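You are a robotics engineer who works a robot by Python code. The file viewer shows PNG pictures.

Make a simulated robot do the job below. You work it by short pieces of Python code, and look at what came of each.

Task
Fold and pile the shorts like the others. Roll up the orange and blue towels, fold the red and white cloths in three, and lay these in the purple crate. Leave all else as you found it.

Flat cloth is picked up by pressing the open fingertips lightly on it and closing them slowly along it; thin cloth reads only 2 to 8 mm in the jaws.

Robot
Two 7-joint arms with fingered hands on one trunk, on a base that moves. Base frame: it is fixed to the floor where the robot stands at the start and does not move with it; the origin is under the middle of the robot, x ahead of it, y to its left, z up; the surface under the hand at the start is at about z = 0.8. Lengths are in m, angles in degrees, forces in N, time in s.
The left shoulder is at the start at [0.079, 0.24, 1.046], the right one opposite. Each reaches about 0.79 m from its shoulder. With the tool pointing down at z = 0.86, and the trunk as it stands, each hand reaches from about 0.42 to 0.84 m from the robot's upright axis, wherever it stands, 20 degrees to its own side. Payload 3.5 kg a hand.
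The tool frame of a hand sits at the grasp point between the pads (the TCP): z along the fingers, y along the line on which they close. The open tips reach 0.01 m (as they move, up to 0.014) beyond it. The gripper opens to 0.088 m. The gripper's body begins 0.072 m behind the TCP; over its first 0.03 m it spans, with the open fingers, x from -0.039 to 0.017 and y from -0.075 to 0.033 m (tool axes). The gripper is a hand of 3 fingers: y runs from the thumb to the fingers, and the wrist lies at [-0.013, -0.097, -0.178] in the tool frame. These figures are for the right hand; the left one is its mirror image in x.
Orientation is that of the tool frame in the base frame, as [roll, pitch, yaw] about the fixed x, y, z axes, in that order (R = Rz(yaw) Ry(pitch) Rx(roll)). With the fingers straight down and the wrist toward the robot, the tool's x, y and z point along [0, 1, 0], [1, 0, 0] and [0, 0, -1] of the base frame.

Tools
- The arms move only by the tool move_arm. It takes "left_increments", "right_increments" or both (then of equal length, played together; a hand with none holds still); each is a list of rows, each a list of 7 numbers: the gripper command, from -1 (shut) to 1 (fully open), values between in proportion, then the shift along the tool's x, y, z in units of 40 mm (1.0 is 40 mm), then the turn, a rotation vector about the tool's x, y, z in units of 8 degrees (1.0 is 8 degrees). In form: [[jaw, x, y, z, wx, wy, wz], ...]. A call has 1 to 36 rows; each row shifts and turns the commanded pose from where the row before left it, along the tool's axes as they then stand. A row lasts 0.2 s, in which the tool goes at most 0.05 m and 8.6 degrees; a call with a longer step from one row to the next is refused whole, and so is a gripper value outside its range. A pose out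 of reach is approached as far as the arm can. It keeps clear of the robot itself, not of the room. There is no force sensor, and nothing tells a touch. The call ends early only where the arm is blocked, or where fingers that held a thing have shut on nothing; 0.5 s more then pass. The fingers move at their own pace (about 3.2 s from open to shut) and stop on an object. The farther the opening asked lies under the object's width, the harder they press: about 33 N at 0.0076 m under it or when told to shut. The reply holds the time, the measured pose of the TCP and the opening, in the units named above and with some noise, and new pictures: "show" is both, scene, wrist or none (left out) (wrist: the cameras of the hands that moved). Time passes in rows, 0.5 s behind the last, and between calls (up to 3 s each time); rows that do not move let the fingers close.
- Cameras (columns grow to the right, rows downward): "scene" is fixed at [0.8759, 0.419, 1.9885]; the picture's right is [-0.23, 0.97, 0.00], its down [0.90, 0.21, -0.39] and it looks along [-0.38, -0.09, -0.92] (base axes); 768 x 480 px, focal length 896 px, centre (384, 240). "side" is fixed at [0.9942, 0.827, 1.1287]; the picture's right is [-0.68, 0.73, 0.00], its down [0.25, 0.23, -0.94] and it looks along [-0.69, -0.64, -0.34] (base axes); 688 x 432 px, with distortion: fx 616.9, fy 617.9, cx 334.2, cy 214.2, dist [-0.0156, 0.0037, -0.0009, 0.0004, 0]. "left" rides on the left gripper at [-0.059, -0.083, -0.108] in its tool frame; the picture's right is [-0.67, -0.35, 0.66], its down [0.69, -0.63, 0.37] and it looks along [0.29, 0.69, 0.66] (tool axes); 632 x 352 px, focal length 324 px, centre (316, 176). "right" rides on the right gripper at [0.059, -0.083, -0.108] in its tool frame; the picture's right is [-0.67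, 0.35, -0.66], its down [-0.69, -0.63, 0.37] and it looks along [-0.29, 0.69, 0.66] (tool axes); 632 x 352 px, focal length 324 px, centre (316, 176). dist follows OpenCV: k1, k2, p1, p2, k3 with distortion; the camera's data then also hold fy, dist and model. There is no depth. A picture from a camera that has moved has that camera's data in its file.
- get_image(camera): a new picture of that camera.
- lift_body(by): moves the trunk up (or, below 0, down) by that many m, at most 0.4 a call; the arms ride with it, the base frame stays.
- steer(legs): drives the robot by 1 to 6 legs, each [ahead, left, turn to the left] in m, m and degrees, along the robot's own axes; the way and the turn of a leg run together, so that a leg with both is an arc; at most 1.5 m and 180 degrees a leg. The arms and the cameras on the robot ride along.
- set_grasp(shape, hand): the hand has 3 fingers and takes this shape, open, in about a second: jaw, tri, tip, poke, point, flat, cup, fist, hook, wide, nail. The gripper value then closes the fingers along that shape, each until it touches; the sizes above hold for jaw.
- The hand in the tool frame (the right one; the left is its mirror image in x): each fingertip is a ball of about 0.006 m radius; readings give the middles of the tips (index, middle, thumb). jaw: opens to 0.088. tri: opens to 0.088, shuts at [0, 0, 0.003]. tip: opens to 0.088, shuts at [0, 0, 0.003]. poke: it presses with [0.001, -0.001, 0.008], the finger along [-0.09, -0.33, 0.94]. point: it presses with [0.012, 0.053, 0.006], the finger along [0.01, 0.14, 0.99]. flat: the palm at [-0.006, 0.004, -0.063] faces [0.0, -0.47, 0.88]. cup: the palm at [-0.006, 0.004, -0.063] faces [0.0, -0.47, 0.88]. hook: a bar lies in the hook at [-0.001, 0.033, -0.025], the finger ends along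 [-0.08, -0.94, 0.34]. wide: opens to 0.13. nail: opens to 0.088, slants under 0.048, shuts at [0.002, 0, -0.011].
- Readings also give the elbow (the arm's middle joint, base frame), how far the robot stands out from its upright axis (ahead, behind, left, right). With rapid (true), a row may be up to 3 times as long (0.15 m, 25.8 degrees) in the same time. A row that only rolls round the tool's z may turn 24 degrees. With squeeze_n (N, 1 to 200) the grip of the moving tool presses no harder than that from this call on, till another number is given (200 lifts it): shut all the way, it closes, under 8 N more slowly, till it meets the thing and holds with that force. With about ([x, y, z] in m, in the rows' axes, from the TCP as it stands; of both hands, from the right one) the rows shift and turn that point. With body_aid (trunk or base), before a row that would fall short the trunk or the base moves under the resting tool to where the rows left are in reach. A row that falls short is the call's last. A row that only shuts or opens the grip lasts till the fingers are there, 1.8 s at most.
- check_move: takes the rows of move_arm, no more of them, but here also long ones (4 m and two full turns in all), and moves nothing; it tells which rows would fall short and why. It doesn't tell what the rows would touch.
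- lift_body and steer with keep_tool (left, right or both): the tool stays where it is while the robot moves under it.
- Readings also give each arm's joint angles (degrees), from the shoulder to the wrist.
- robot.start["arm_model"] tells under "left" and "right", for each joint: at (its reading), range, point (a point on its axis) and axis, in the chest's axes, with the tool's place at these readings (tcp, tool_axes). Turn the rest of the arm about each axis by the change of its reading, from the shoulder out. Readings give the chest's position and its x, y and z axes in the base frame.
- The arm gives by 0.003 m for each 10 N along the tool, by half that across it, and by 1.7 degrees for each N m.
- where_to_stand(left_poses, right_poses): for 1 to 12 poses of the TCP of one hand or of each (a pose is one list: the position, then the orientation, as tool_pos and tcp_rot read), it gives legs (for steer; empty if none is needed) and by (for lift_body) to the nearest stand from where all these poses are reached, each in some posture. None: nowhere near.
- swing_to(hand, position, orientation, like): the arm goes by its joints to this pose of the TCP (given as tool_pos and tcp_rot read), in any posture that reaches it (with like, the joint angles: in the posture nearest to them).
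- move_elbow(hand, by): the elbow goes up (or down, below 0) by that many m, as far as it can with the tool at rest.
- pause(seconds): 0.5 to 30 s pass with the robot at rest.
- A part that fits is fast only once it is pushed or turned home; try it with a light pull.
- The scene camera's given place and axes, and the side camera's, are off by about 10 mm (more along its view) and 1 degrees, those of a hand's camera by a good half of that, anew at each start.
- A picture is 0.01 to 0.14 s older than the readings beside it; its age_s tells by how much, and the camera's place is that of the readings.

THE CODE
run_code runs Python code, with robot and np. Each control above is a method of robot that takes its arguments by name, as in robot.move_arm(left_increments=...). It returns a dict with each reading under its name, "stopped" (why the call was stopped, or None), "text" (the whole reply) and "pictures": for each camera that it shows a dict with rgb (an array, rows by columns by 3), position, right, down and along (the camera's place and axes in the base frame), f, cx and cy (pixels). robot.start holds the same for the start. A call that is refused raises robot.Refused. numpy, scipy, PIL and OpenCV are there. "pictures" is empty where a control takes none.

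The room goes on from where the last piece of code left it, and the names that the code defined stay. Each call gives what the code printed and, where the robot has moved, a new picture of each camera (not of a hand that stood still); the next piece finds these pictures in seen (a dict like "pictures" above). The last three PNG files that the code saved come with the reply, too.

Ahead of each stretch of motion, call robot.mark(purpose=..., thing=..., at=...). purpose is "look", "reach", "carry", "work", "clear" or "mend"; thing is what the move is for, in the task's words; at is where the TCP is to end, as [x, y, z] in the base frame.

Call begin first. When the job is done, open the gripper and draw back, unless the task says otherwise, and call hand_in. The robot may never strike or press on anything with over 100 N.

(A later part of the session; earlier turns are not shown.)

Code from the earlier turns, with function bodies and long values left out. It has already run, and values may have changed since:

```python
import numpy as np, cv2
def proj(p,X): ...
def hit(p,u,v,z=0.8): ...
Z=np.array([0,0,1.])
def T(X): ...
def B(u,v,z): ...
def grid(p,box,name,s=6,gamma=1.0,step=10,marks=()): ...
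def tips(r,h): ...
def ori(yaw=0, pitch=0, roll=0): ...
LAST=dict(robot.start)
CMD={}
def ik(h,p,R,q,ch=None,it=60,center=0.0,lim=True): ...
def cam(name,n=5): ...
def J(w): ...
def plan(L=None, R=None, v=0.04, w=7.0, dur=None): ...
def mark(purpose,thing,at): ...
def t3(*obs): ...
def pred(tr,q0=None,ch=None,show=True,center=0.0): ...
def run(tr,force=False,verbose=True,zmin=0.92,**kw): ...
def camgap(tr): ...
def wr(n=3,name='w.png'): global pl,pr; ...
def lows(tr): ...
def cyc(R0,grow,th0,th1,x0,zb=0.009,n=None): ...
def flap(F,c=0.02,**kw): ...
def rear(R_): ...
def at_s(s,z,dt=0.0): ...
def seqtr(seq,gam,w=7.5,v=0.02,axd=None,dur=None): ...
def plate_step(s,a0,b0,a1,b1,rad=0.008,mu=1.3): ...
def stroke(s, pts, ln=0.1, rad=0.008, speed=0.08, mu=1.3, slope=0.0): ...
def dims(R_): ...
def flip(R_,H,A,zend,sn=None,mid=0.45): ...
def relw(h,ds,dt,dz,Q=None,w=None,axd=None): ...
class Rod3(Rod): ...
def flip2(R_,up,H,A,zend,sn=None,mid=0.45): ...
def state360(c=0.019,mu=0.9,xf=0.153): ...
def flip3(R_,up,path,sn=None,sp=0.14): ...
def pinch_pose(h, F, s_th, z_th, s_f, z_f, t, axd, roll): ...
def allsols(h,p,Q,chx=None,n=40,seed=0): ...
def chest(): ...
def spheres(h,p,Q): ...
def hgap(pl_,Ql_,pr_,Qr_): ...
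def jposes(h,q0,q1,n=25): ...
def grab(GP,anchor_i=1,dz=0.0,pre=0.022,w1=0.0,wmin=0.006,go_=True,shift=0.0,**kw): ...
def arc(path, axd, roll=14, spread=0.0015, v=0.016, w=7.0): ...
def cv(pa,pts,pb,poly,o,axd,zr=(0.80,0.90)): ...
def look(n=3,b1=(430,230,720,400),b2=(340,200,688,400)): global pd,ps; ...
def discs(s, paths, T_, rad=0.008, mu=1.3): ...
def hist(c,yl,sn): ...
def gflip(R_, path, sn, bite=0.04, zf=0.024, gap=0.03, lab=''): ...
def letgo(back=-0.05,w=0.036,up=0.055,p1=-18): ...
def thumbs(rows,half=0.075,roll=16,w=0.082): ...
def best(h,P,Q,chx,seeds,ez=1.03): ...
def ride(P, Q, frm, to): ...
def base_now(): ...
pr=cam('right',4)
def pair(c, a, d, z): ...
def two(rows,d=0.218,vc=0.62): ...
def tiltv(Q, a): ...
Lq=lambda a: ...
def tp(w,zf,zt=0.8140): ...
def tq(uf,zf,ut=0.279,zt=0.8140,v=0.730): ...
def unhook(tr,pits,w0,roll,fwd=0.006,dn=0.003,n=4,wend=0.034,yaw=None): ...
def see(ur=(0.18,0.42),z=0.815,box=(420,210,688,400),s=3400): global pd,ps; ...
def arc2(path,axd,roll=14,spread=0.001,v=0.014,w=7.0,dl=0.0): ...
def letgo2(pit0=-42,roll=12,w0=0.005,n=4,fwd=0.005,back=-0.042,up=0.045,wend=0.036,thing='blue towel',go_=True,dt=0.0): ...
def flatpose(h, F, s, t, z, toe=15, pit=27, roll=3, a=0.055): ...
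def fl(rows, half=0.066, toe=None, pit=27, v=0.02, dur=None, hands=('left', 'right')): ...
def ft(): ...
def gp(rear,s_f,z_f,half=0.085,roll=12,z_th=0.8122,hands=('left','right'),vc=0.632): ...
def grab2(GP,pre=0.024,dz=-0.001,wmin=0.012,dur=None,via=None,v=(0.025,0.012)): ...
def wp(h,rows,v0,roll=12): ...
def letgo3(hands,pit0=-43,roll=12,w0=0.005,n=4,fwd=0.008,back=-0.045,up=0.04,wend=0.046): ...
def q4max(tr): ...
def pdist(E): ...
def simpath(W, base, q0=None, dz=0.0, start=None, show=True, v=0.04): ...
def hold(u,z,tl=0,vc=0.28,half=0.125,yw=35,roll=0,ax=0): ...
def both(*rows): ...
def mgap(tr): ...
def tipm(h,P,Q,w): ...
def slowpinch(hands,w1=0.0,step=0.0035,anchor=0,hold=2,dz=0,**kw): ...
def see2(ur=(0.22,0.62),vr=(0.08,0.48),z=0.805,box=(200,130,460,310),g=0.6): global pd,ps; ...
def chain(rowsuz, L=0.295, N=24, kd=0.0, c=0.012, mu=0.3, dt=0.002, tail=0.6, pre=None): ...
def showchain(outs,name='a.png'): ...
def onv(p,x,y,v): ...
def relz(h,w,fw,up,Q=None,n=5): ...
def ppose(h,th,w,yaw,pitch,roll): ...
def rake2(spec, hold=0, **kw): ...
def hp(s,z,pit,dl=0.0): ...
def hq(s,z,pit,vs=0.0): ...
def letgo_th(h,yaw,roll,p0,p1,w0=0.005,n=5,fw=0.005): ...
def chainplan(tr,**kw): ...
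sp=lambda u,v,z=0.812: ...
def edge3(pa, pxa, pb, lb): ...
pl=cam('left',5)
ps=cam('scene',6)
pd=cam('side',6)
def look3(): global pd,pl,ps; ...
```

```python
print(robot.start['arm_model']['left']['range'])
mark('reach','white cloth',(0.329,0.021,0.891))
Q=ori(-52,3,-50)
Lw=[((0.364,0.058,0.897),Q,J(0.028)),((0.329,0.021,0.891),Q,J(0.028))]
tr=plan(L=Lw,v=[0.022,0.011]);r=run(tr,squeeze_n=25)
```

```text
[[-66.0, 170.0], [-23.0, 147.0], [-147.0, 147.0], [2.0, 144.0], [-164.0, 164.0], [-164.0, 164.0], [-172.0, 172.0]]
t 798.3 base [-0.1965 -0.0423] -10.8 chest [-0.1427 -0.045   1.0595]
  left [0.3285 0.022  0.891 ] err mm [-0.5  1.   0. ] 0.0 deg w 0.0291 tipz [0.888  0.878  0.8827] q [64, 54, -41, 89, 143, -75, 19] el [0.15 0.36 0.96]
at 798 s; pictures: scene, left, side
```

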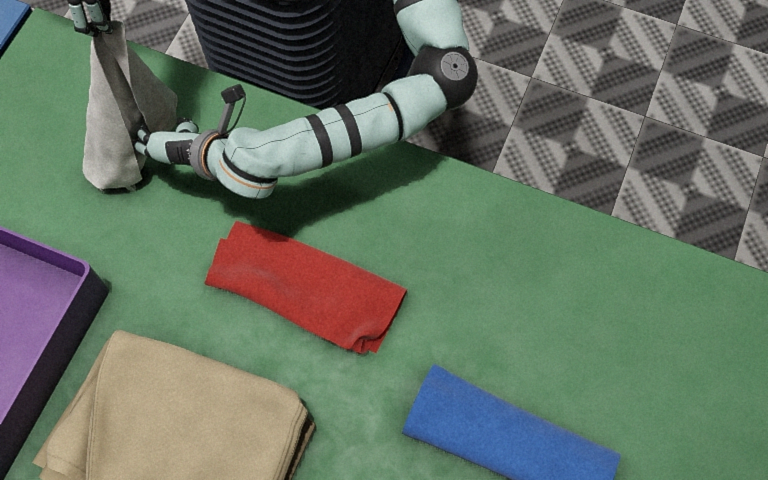

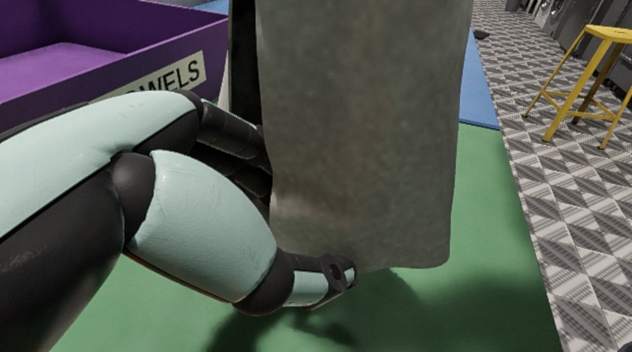

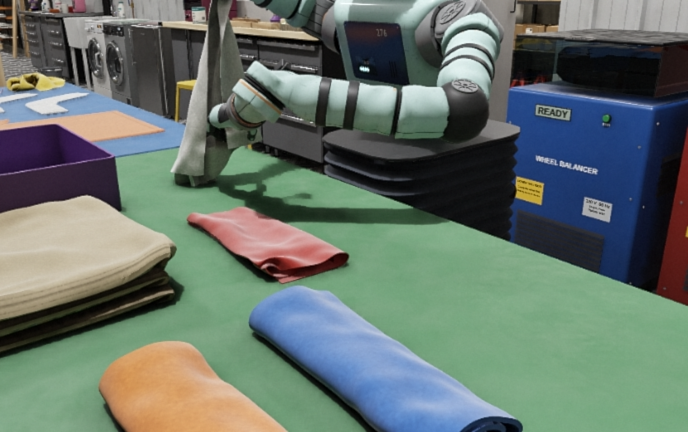

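```python
look3();grid(pl,(200,80,520,352),'w.png',s=3.8,gamma=0.8,step=20)
```

```text
at 799 s; pictures: a.png, b.png, w.png
```

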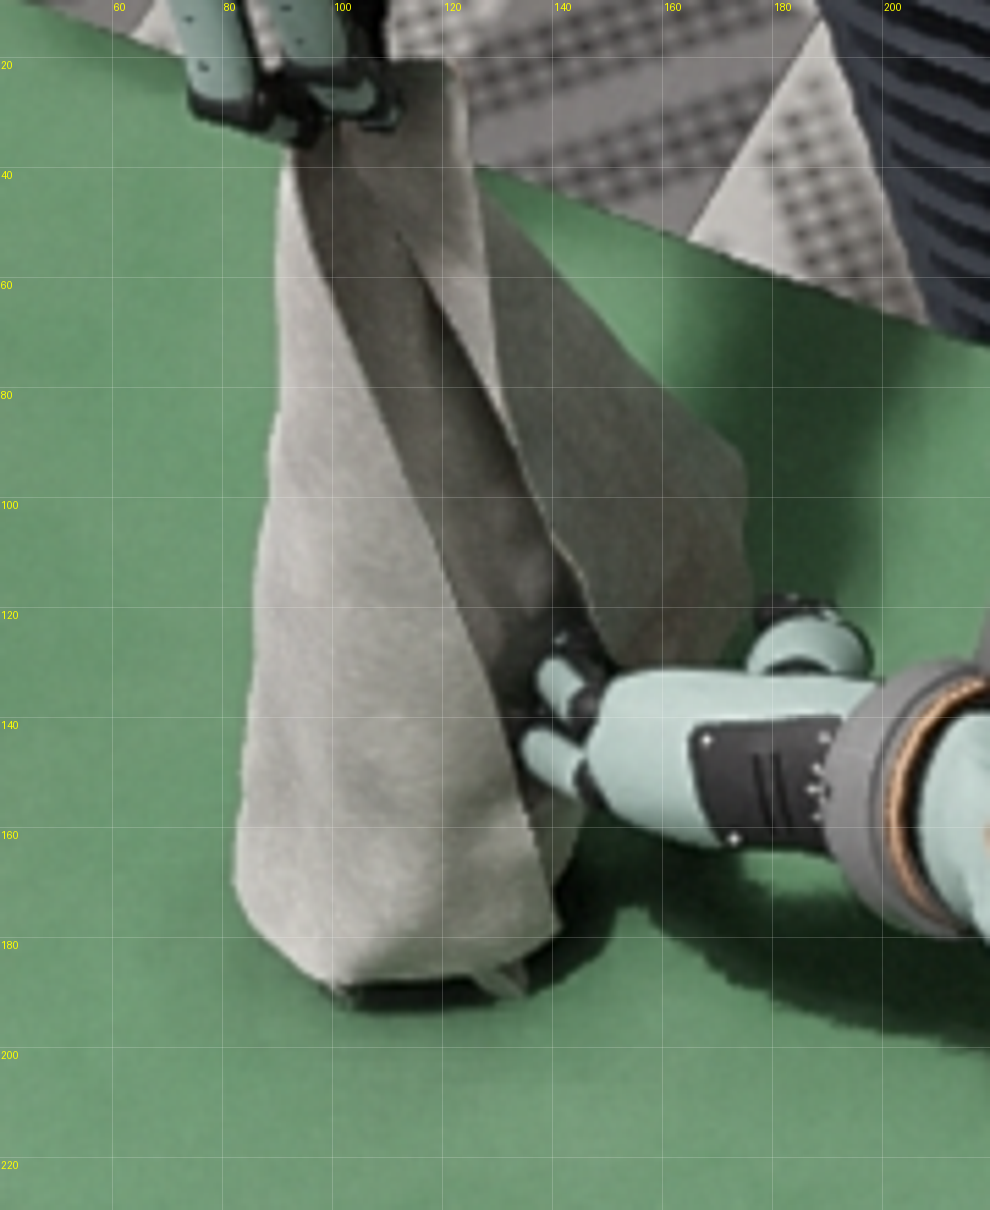

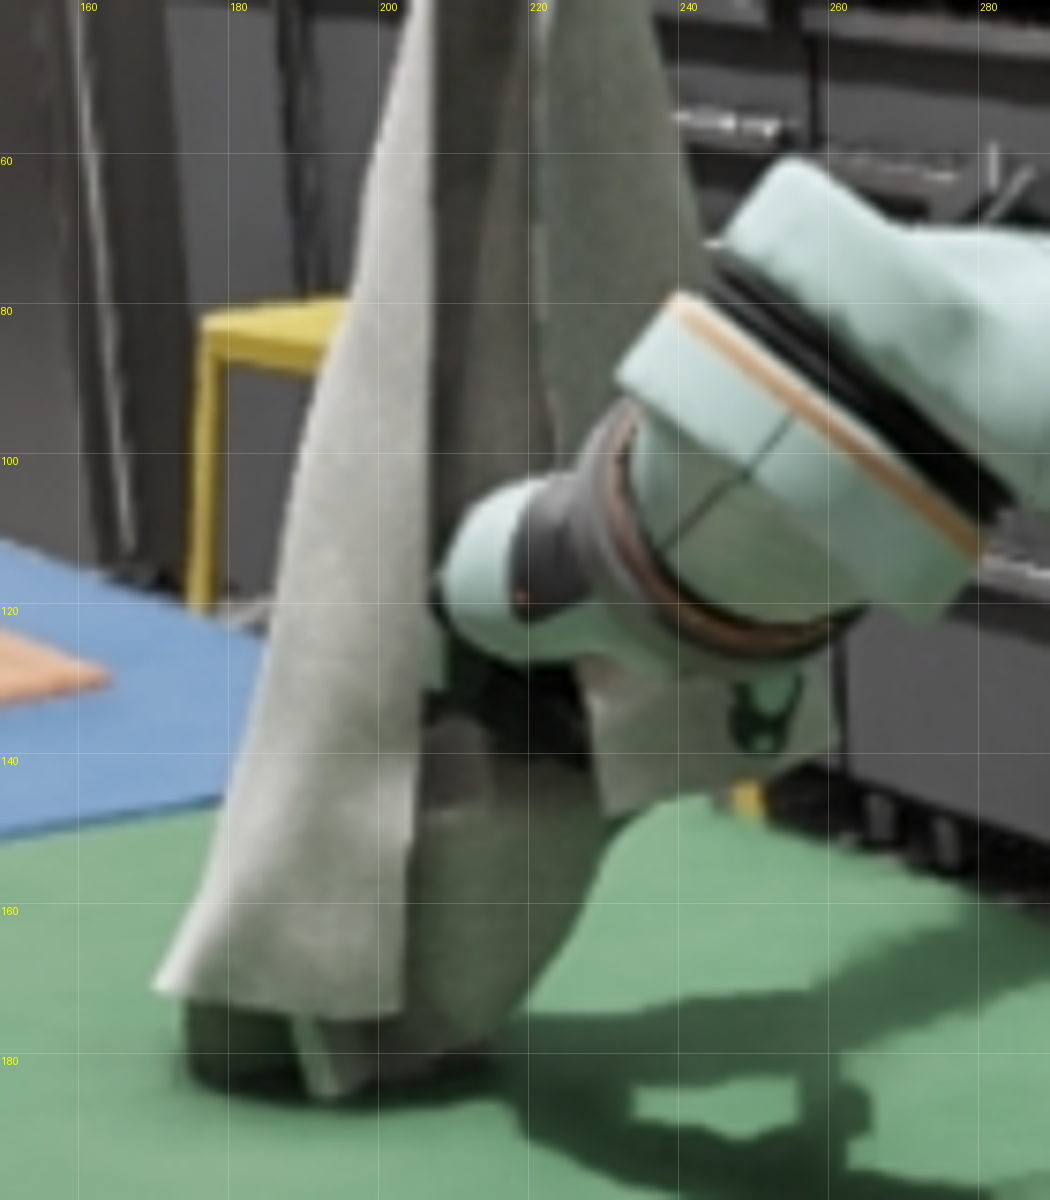

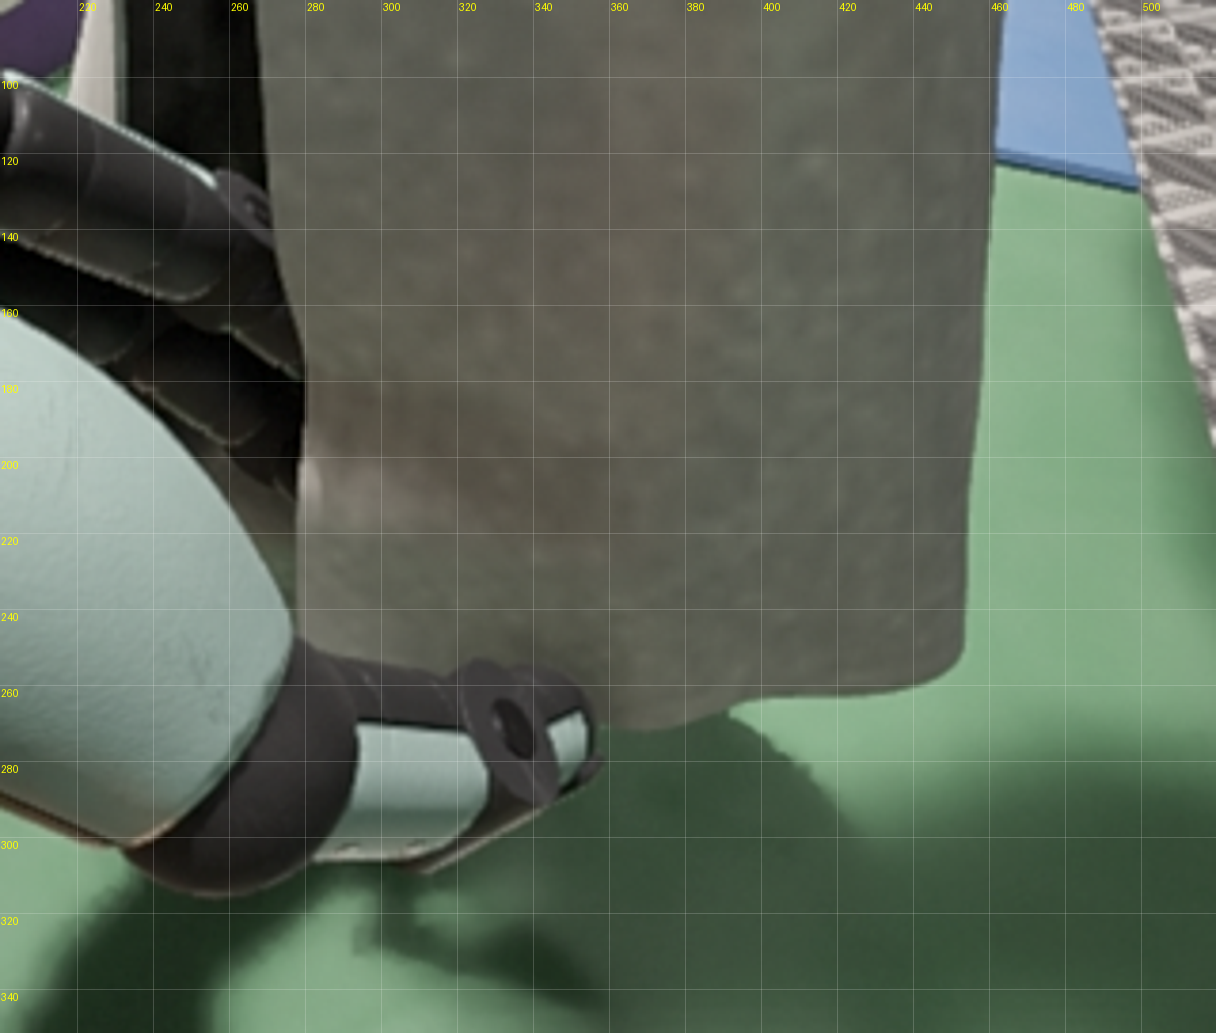

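```python
print(edge3(pl,[(278,240),(279,200)],pd,[(230.5,148),(228,130)]))
p,Q=CMD['left'];d=B(0.002,0,0)-B(0,0,0)-Z*0.002
n=6
tr={'left':[(p+d*min(1,(k+1)/3),Q,J(0.028)+(-1-J(0.028))*min(1,(k+1)/5)) for k in range(n+1)]}
r=run(tr,force=True,squeeze_n=25)
pl=cam('left',3);grid(pl,(200,80,520,352),'w.png',s=3.5,gamma=0.8,step=20)
```

```text
[[0.3465 0.0209 0.8751]
 [0.3471 0.0185 0.8985]]
t 801.1 base [-0.1965 -0.0423] -10.8 chest [-0.1427 -0.0449  1.0595]
  left [0.3306 0.0217 0.8888] err mm [-0.4  0.7 -0.2] 0.1 deg w 0.0045 tipz [0.8848 0.8756 0.8829] q [64, 54, -41, 89, 143, -75, 19] el [0.15 0.36 0.96]
at 801 s; pictures: scene, left, side, w.png
```

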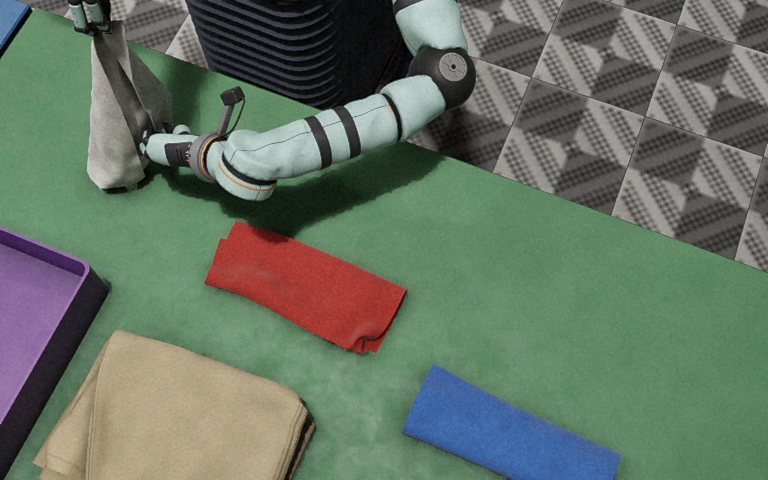

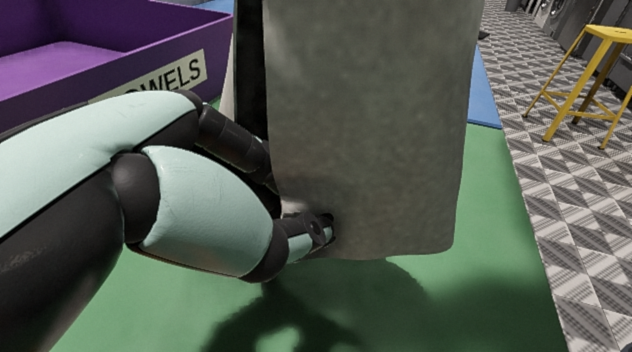

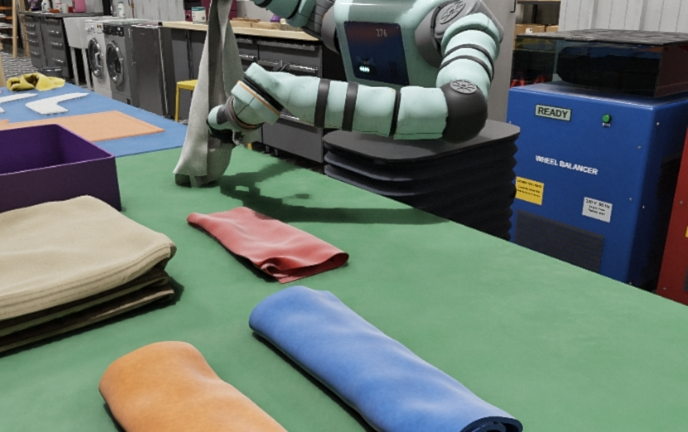

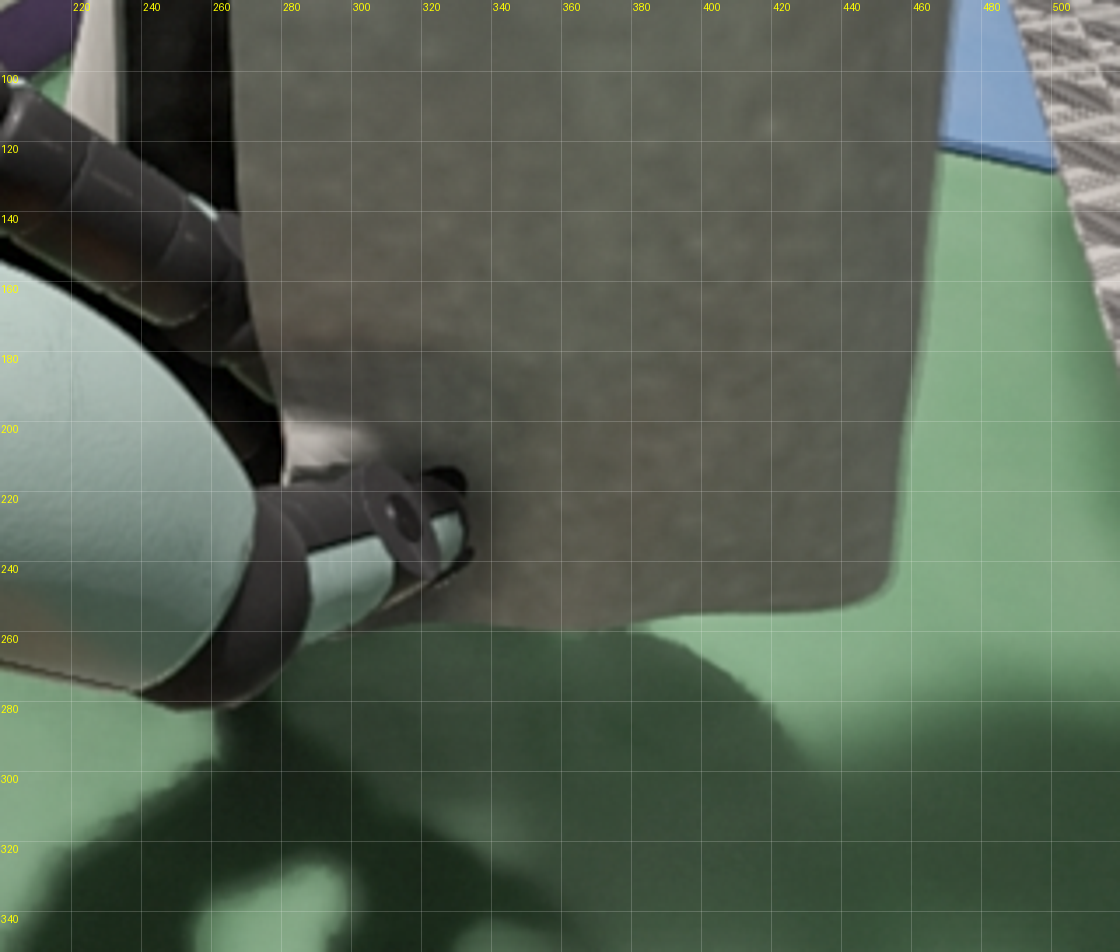

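```python
def hangpath(rl_end=15,rr_end=12,D=0.228,zc=1.165,uc=0.41,vc=-0.10):
    Lw=[];Rw=[]
    for f in (0.25,0.5,0.75,1.0):
        th=np.radians(86*(1-f));g=f**0.8
        c=np.array([0.333+(uc-0.333)*f,0.013+(vc-0.013)*f**1.3,1.007+(zc-1.007)*g]);d=(0.232+(D-0.232)*f-0.008*np.sin(np.pi*f))/2
        o=np.array([0,np.cos(th),-np.sin(th)])*d
        Lw.append((tuple(c+o),ori(-52+50*min(1,f*1.2),3+7*f,-50+(50+rl_end)*f),None))
        Rw.append((tuple(c-o),ori(15-15*f,6+4*f,2+(rr_end-2)*f),None))
    return plan(L=Lw,R=Rw,v=0.025)
for rl in (15,25):
    tr=hangpath(rl);print(len(tr['left']),round(mgap(tr),3),camgap(tr).min().round(3),q4max(tr));pred(tr)
    print(np.round([np.linalg.norm(a[0]-b[0]) for a,b in zip(tr['left'],tr['right'])],3))
    q=np.array(LAST['left_joint angles'],float)
    for p,Q,j in tr['left'][::2]:
        q,e,el,m=ik('left',p,Q,q,chest(),it=20);print(q.round(),round(e,4))
```

```text
15 0.053 0.109 {'left': np.float64(110.8), 'right': np.float64(92.2)}
 pred left q [130, 47, -73, 84, 111, -121, 98] el end [0.18 0.24 1.23] min z 0.97 v 0.24..0.40 err 0.0003
 pred right q [111, 64, -50, 92, 107, -100, 86] el end [ 0.14 -0.46  1.17] min z 1.17 v -0.46..-0.32 err 0.0003
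[0.235 0.231 0.228 0.226 0.223 0.223 0.222 0.222 0.221 0.222 0.223 0.224
 0.225 0.227 0.228]
[ 65.  55. -41.  89. 141. -74.  20.] 0.0002
[ 69.  63. -41.  99. 130. -65.  30.] 0.0002
[ 77.  69. -45. 106. 116. -62.  46.] 0.0
[ 89.  72. -51. 110. 104. -69.  66.] 0.0
[102.  69. -58. 110. 101. -84.  83.] 0.0
[ 115.   62.  -65.  104.  103. -101.   96.] 0.0003
[ 125.   53.  -70.   92.  109. -114.   98.] 0.0002
[ 131.   47.  -73.   84.  111. -120.   98.] 0.0
16 0.045 0.101 {'left': np.float64(111.7), 'right': np.float64(92.2)}
 pred left q [133, 43, -77, 81, 112, -128, 98] el end [0.18 0.21 1.24] min z 0.96 v 0.21..0.40 err 0.0002
 pred right q [111, 64, -50, 92, 107, -100, 86] el end [ 0.14 -0.46  1.17] min z 1.17 v -0.46..-0.31 err 0.0003
[0.235 0.232 0.229 0.227 0.224 0.223 0.222 0.222 0.221 0.221 0.222 0.223
 0.224 0.225 0.227 0.228]
[ 65.  55. -41.  89. 141. -74.  19.] 0.0002
[ 68.  62. -42.  98. 130. -66.  29.] 0.0002
[ 76.  69. -45. 106. 116. -63.  44.] 0.0
[ 87.  71. -51. 111. 105. -69.  62.] 0.0
[100.  69. -57. 111. 100. -83.  79.] 0.0
[ 113.   63.  -65.  106.  102. -100.   93.] 0.0
[ 124.   55.  -71.   97.  108. -115.   99.] 0.0001
[ 132.   45.  -77.   84.  112. -126.   99.] 0.0002
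at 801 s; pictures: none, as the robot has not moved
```

```python
mark('carry','white cloth',(0.41,0.014,1.165))
tr=hangpath(15);r=run(tr)
```

```text
t 805.7 base [-0.1965 -0.0423] -10.8 chest [-0.1424 -0.0464  1.0589]
  left [0.4105 0.0146 1.1645] err mm [ 0.5  0.6 -0.5] 0.2 deg w 0.0019 tipz [1.1551 1.1606 1.1585] q [130, 48, -72, 85, 111, -121, 98] el [0.18 0.24 1.23]
  right [ 0.4095 -0.2137  1.1647] err mm [-0.5  0.3 -0.3] 0.5 deg w 0.0 tipz [1.1574 1.1543 1.1579] q [111, 64, -50, 92, 108, -101, 86] el [ 0.13 -0.46  1.17]
at 806 s; pictures: scene, right, left, side
```

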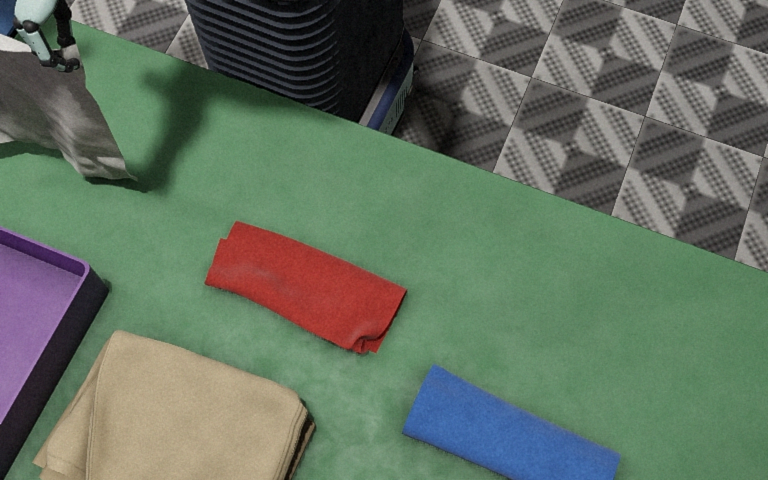

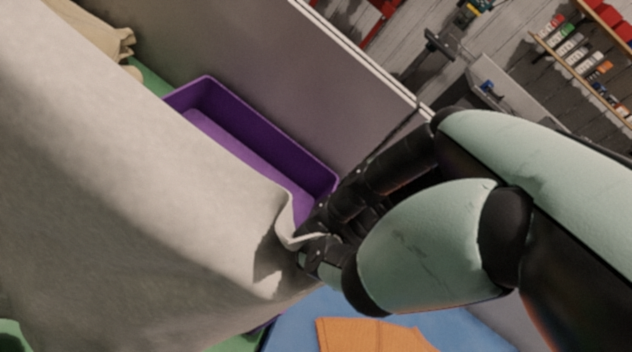

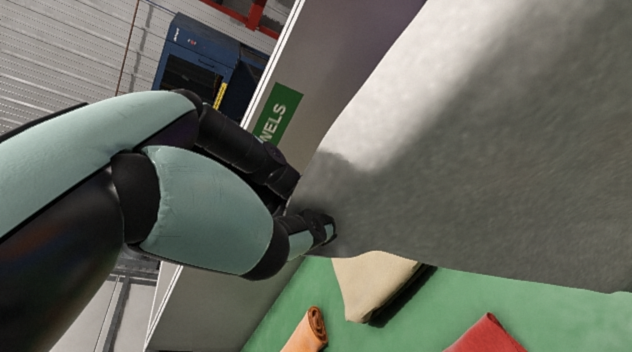

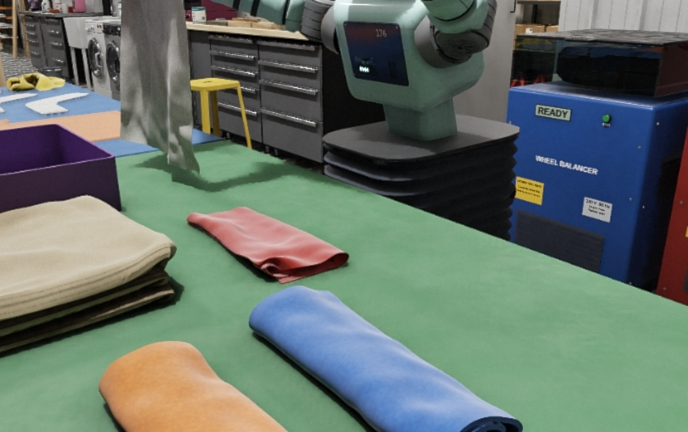

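```python
ps=cam('scene',4);pd=cam('side',5);wr()
grid(ps,(0,0,220,240),'a.png',s=5,gamma=0.9,step=20)
grid(pd,(60,0,290,210),'b.png',s=5.5,gamma=0.9,step=20)
```

```text
at 808 s; pictures: w.png, a.png, b.png
```

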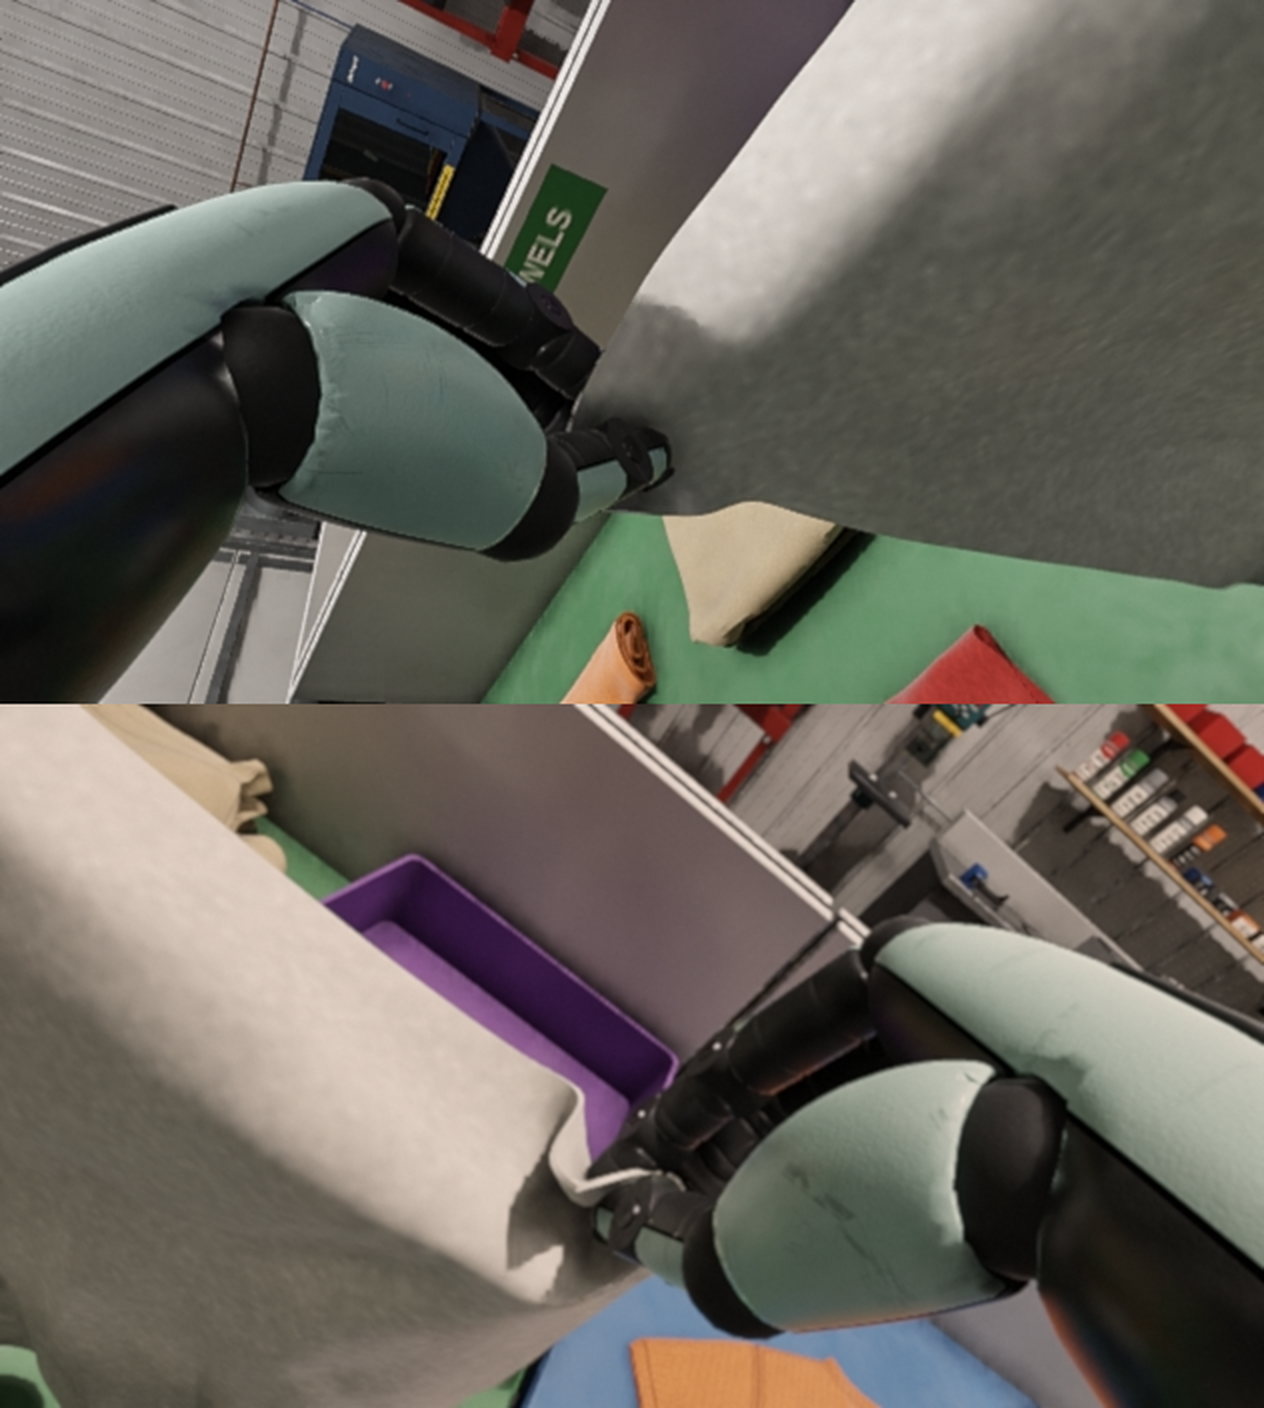

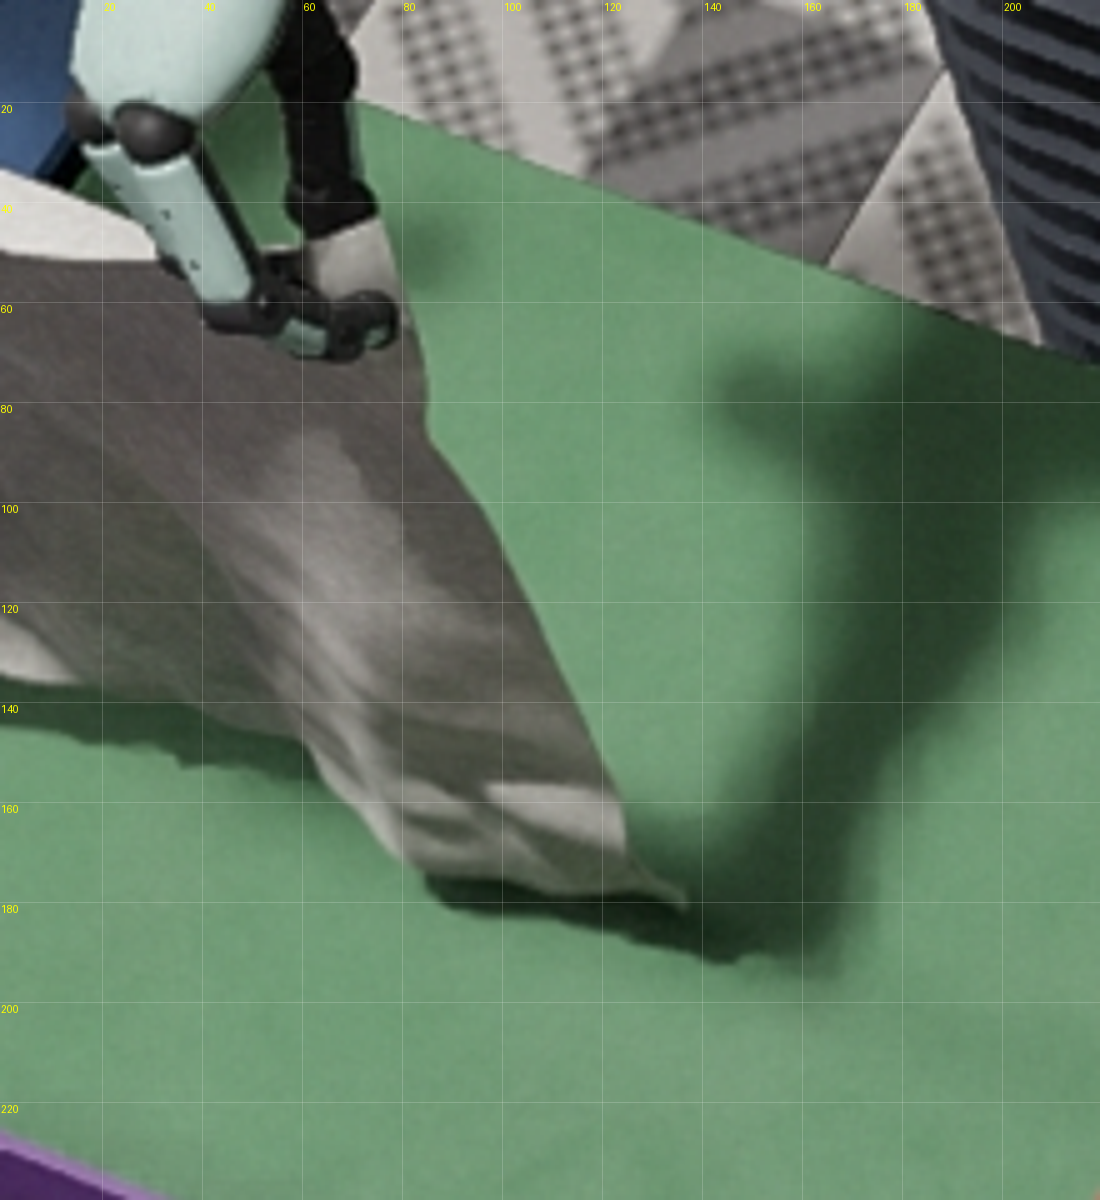

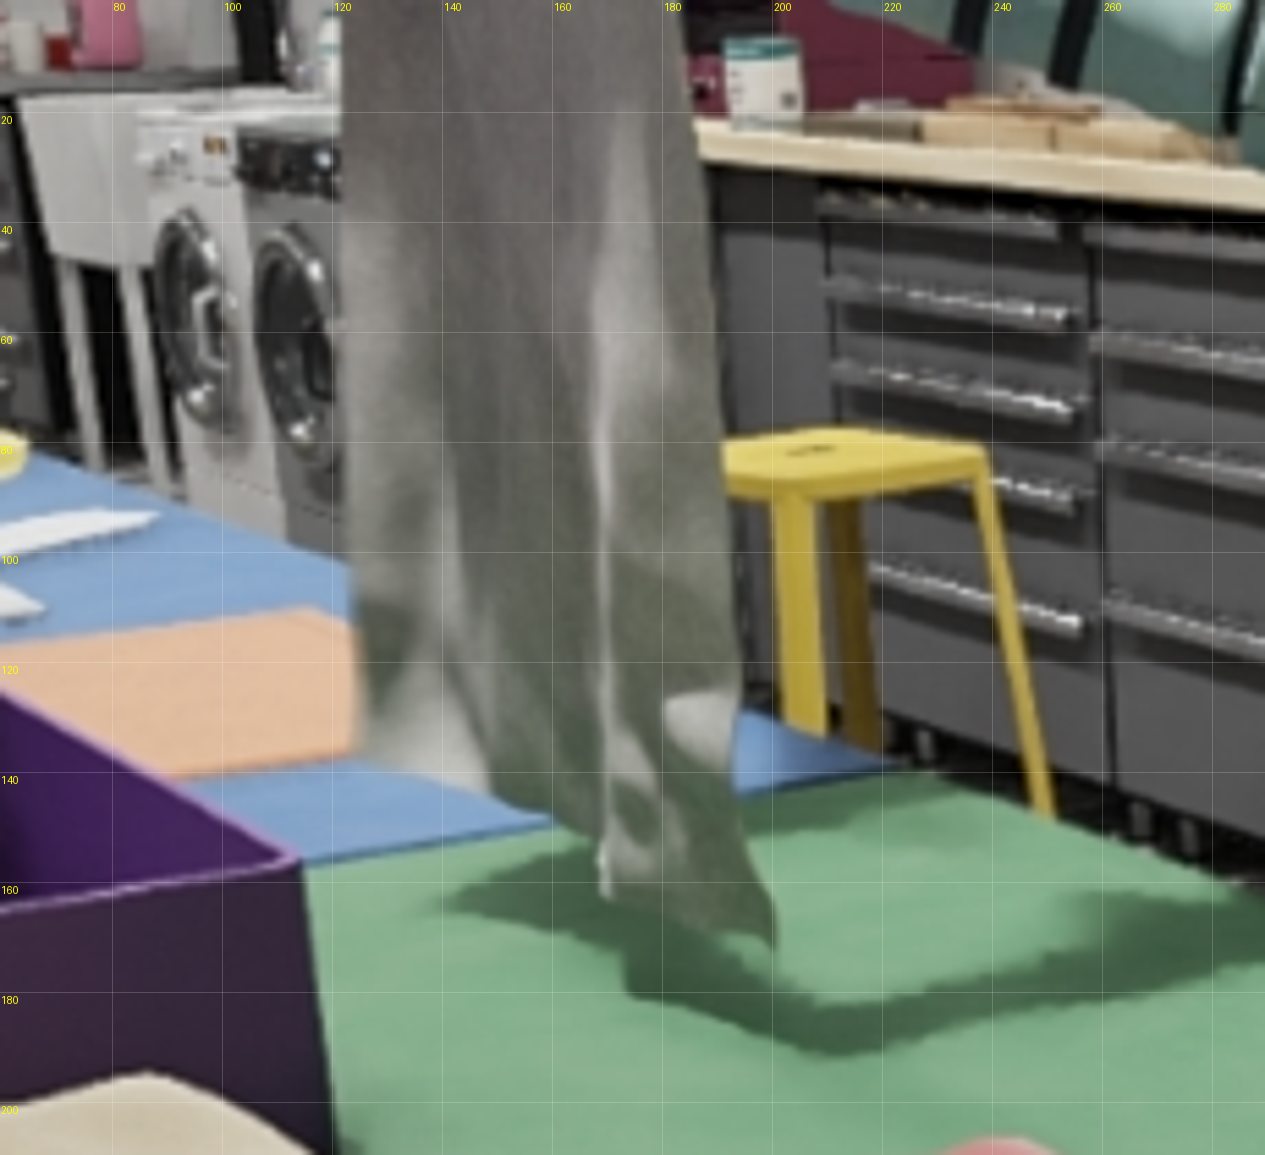

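```python
t3((ps,137,181),(pd,200.5,172.5))
t3((ps,124.5,170),(pd,194,152))
t3((ps,83,173),(pd,169,162.5))
t3((ps,60,148),(pd,167,152))
print('left edge',edge3(ps,[(124,160),(112,135),(98,105),(85,86)],pd,[(192,140),(187,40)]))
# right bottom corner on plane v=-0.225
for vv in (-0.21,-0.23,-0.25): print(onv(pd,123,137,vv),onv(pd,121,40,vv))
print('left cam side edge', [np.round(T(hit(pl,x,y,z)),3) for x,y,z in ((632,293,0.85),)])
grid(pl,(240,120,420,290),'a.png',s=6,gamma=0.8,step=20)
grid(pr,(200,150,380,320),'b.png',s=6,gamma=1.0,step=20)
```

```text
[ 0.3973 -0.0041  0.8291] [[0.9, -0.8], [-0.9, 0.2]]
[ 0.4019 -0.0115  0.8657] [[0.5, -0.4], [-0.5, 0.1]]
[ 0.4192 -0.0797  0.8361] [[-0.3, 0.3], [0.3, -0.1]]
[ 0.3996 -0.1266  0.8439] [[-0.9, 0.9], [1.0, -0.2]]
left edge [[0.4121 0.0114 0.9285]
 [0.4103 0.0132 0.9941]
 [0.4091 0.0168 1.0667]
 [0.4013 0.0027 1.0886]]
[ 0.4526 -0.21    0.8662] [ 0.4334 -0.21    1.0469]
[ 0.4456 -0.23    0.8617] [ 0.4261 -0.23    1.0455]
[ 0.4385 -0.25    0.8572] [ 0.4187 -0.25    1.0441]
left cam side edge [array([0.417, 0.006, 0.85 ])]
at 808 s; pictures: a.png, b.png
```

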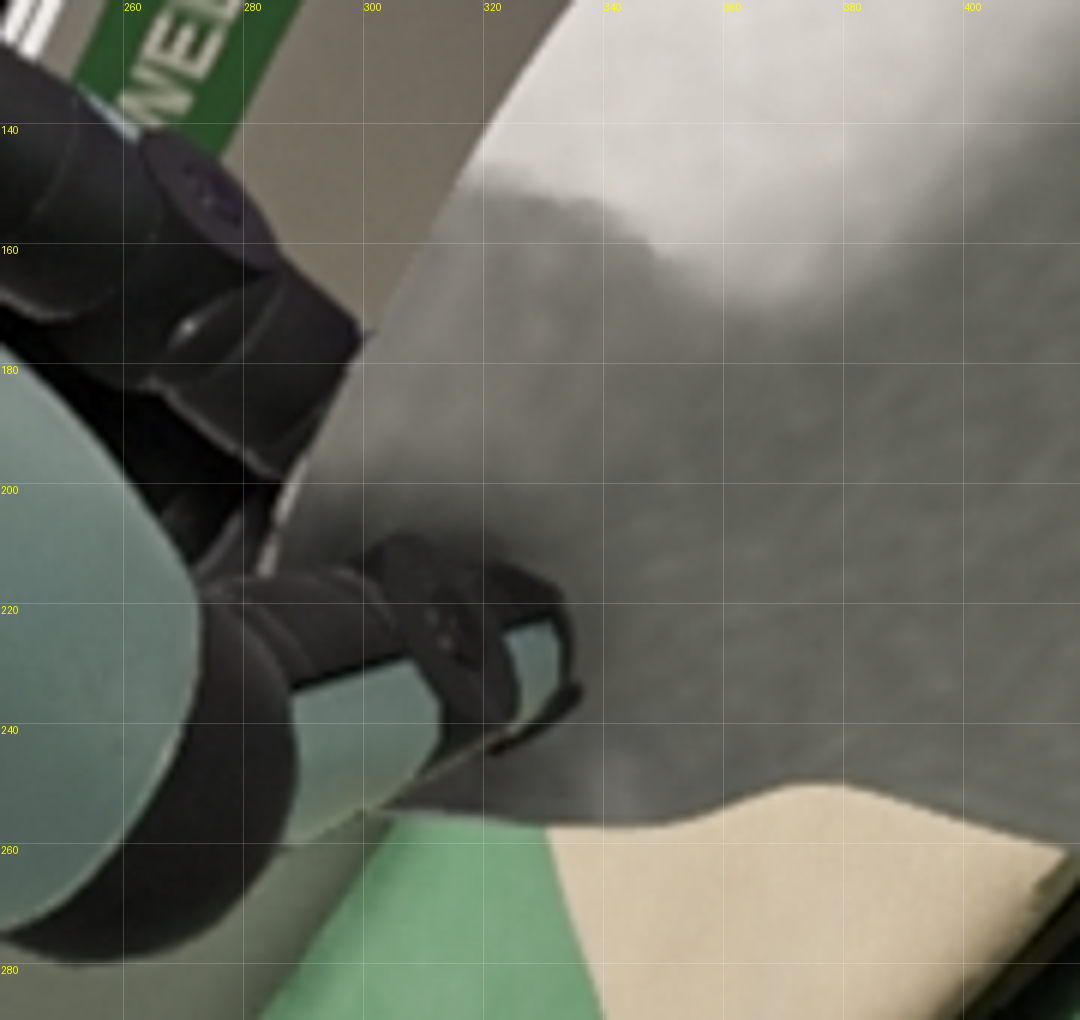

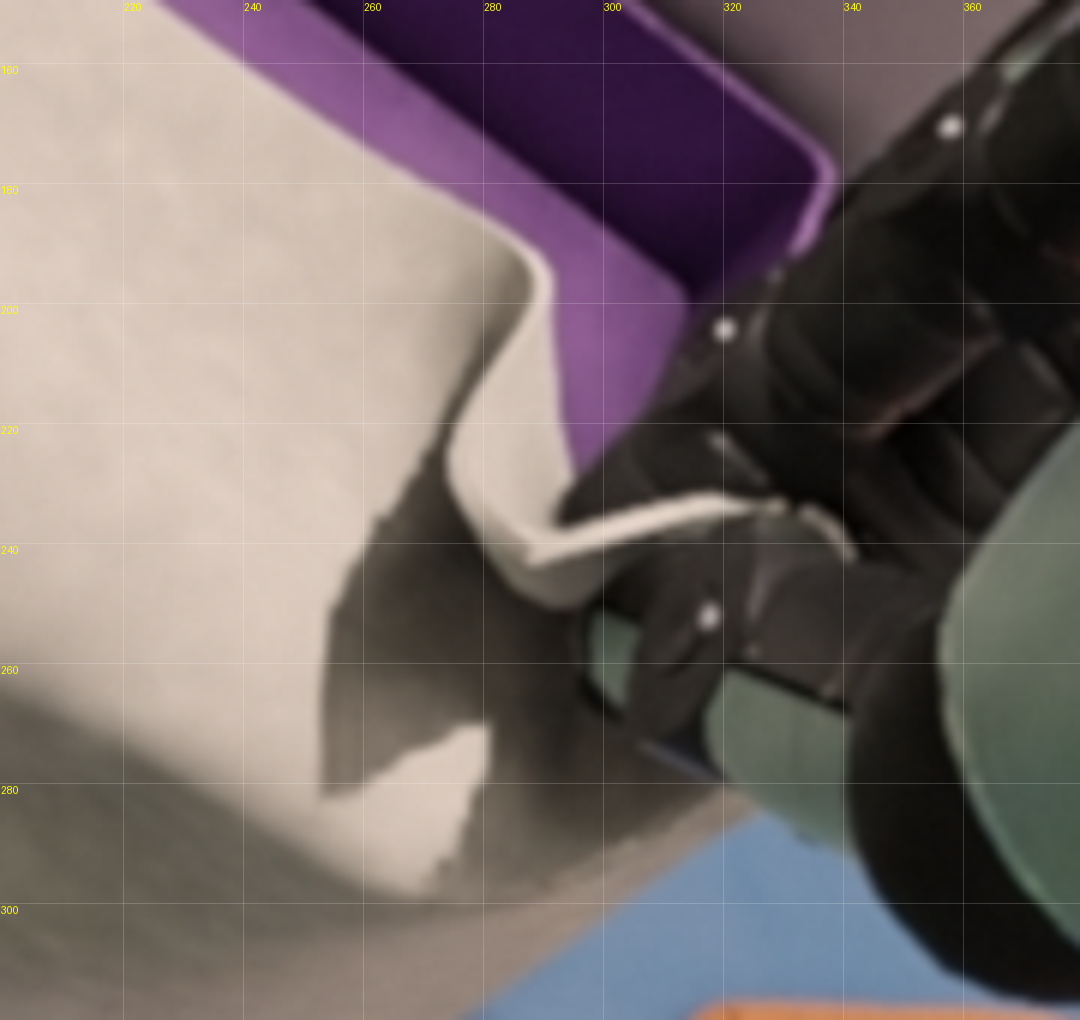

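```python
def wl(u,z,pt,rl=5,rr=38,D=0.238,vc=-0.10,dzr=-0.004):
    return ((u,vc+D/2,z),tiltv(ori(-3,0,rl),pt),None),((u,vc-D/2,z+dzr),tiltv(ori(0,0,rr),pt),None)
W=both(wl(0.47,1.165,12,10,26,0.234),wl(0.508,1.152,14,5,36),wl(0.488,1.128,10),wl(0.44,1.10,6),wl(0.38,1.05,3),wl(0.315,0.99,0),wl(0.272,0.942,-5))
tr=plan(**W,v=[0.018,0.014,0.012,0.017,0.02,0.02,0.018],w=5)
print(len(tr['left']),round(mgap(tr),3),camgap(tr).min().round(3),q4max(tr));pred(tr)
for h in tr:
    q=np.array(LAST[h+'_joint angles'],float)
    for p,Q,j in tr[h][::3]:
        q,e,el,m=ik(h,p,Q,q,chest(),it=20);print(h,q.round(),round(e,4))
```

```text
26 0.058 0.114 {'left': np.float64(127.1), 'right': np.float64(132.3)}
 pred left q [112, 58, -77, 127, 108, -109, 128] el end [0.19 0.31 1.15] min z 1.15 v 0.22..0.31 err 0.0003
 pred right q [58, 86, -35, 132, 92, -57, 95] el end [ 0.02 -0.57  1.06] min z 1.06 v -0.57..-0.44 err 0.0003
left [ 129.   47.  -72.   83.  109. -120.   97.] 0.0003
left [ 124.   44.  -66.   73.   99. -111.   85.] 0.0001
left [ 120.   42.  -63.   66.   91. -100.   77.] 0.0
left [ 118.   45.  -64.   72.   96. -105.   82.] 0.0
left [ 117.   49.  -65.   85.  103. -110.   93.] 0.0
left [ 115.   54.  -67.   99.  106. -112.  103.] 0.0001
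left [ 114.   57.  -70.  111.  108. -112.  114.] 0.0
left [ 112.   58.  -72.  121.  108. -112.  122.] 0.0
left [ 110.   57.  -75.  127.  108. -111.  128.] 0.0
right [110.  63. -49.  90. 106. -99.  85.] 0.0003
right [103.  59. -43.  80. 102. -86.  73.] 0.0002
right [ 98.  55. -38.  71. 101. -74.  62.] 0.0002
right [ 93.  58. -37.  78. 104. -74.  67.] 0.0
right [ 88.  64. -37.  91. 105. -75.  76.] 0.0001
right [ 80.  71. -36. 104. 104. -71.  82.] 0.0001
right [ 72.  77. -35. 116. 101. -66.  87.] 0.0001
right [ 64.  82. -34. 126.  96. -61.  92.] 0.0001
right [ 58.  85. -34. 132.  93. -58.  94.] 0.0
at 808 s; pictures: none, as the robot has not moved
```

```python
mark('work','white cloth',(0.38,0.019,1.05))
W=both(wl(0.47,1.165,12,10,26,0.234),wl(0.508,1.152,14,5,36),wl(0.488,1.128,10),wl(0.44,1.10,6),wl(0.38,1.05,3))
tr=plan(**W,v=[0.018,0.014,0.012,0.017,0.02],w=5);r=run(tr)
ps=cam('scene',4);pd=cam('side',5);wr()
grid(ps,(0,20,220,260),'a.png',s=5,gamma=0.9,step=20)
grid(pd,(60,0,290,230),'b.png',s=5.2,gamma=0.9,step=20)
```

```text
t 812.4 base [-0.1965 -0.0423] -10.8 chest [-0.1426 -0.0468  1.0589]
  left [0.3801 0.0191 1.0493] err mm [ 0.1  0.1 -0.7] 0.2 deg w 0.001 tipz [1.04   1.0431 1.043 ] q [117, 55, -71, 103, 108, -110, 106] el [0.19 0.29 1.18]
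  right [ 0.3799 -0.2183  1.0463] err mm [-0.1  0.7  0.3] 0.3 deg w 0.0 tipz [1.0404 1.0318 1.0388] q [78, 74, -36, 109, 103, -69, 84] el [ 0.08 -0.53  1.07]
at 813 s; pictures: scene, right, left, side, w.png, a.png, b.png
```

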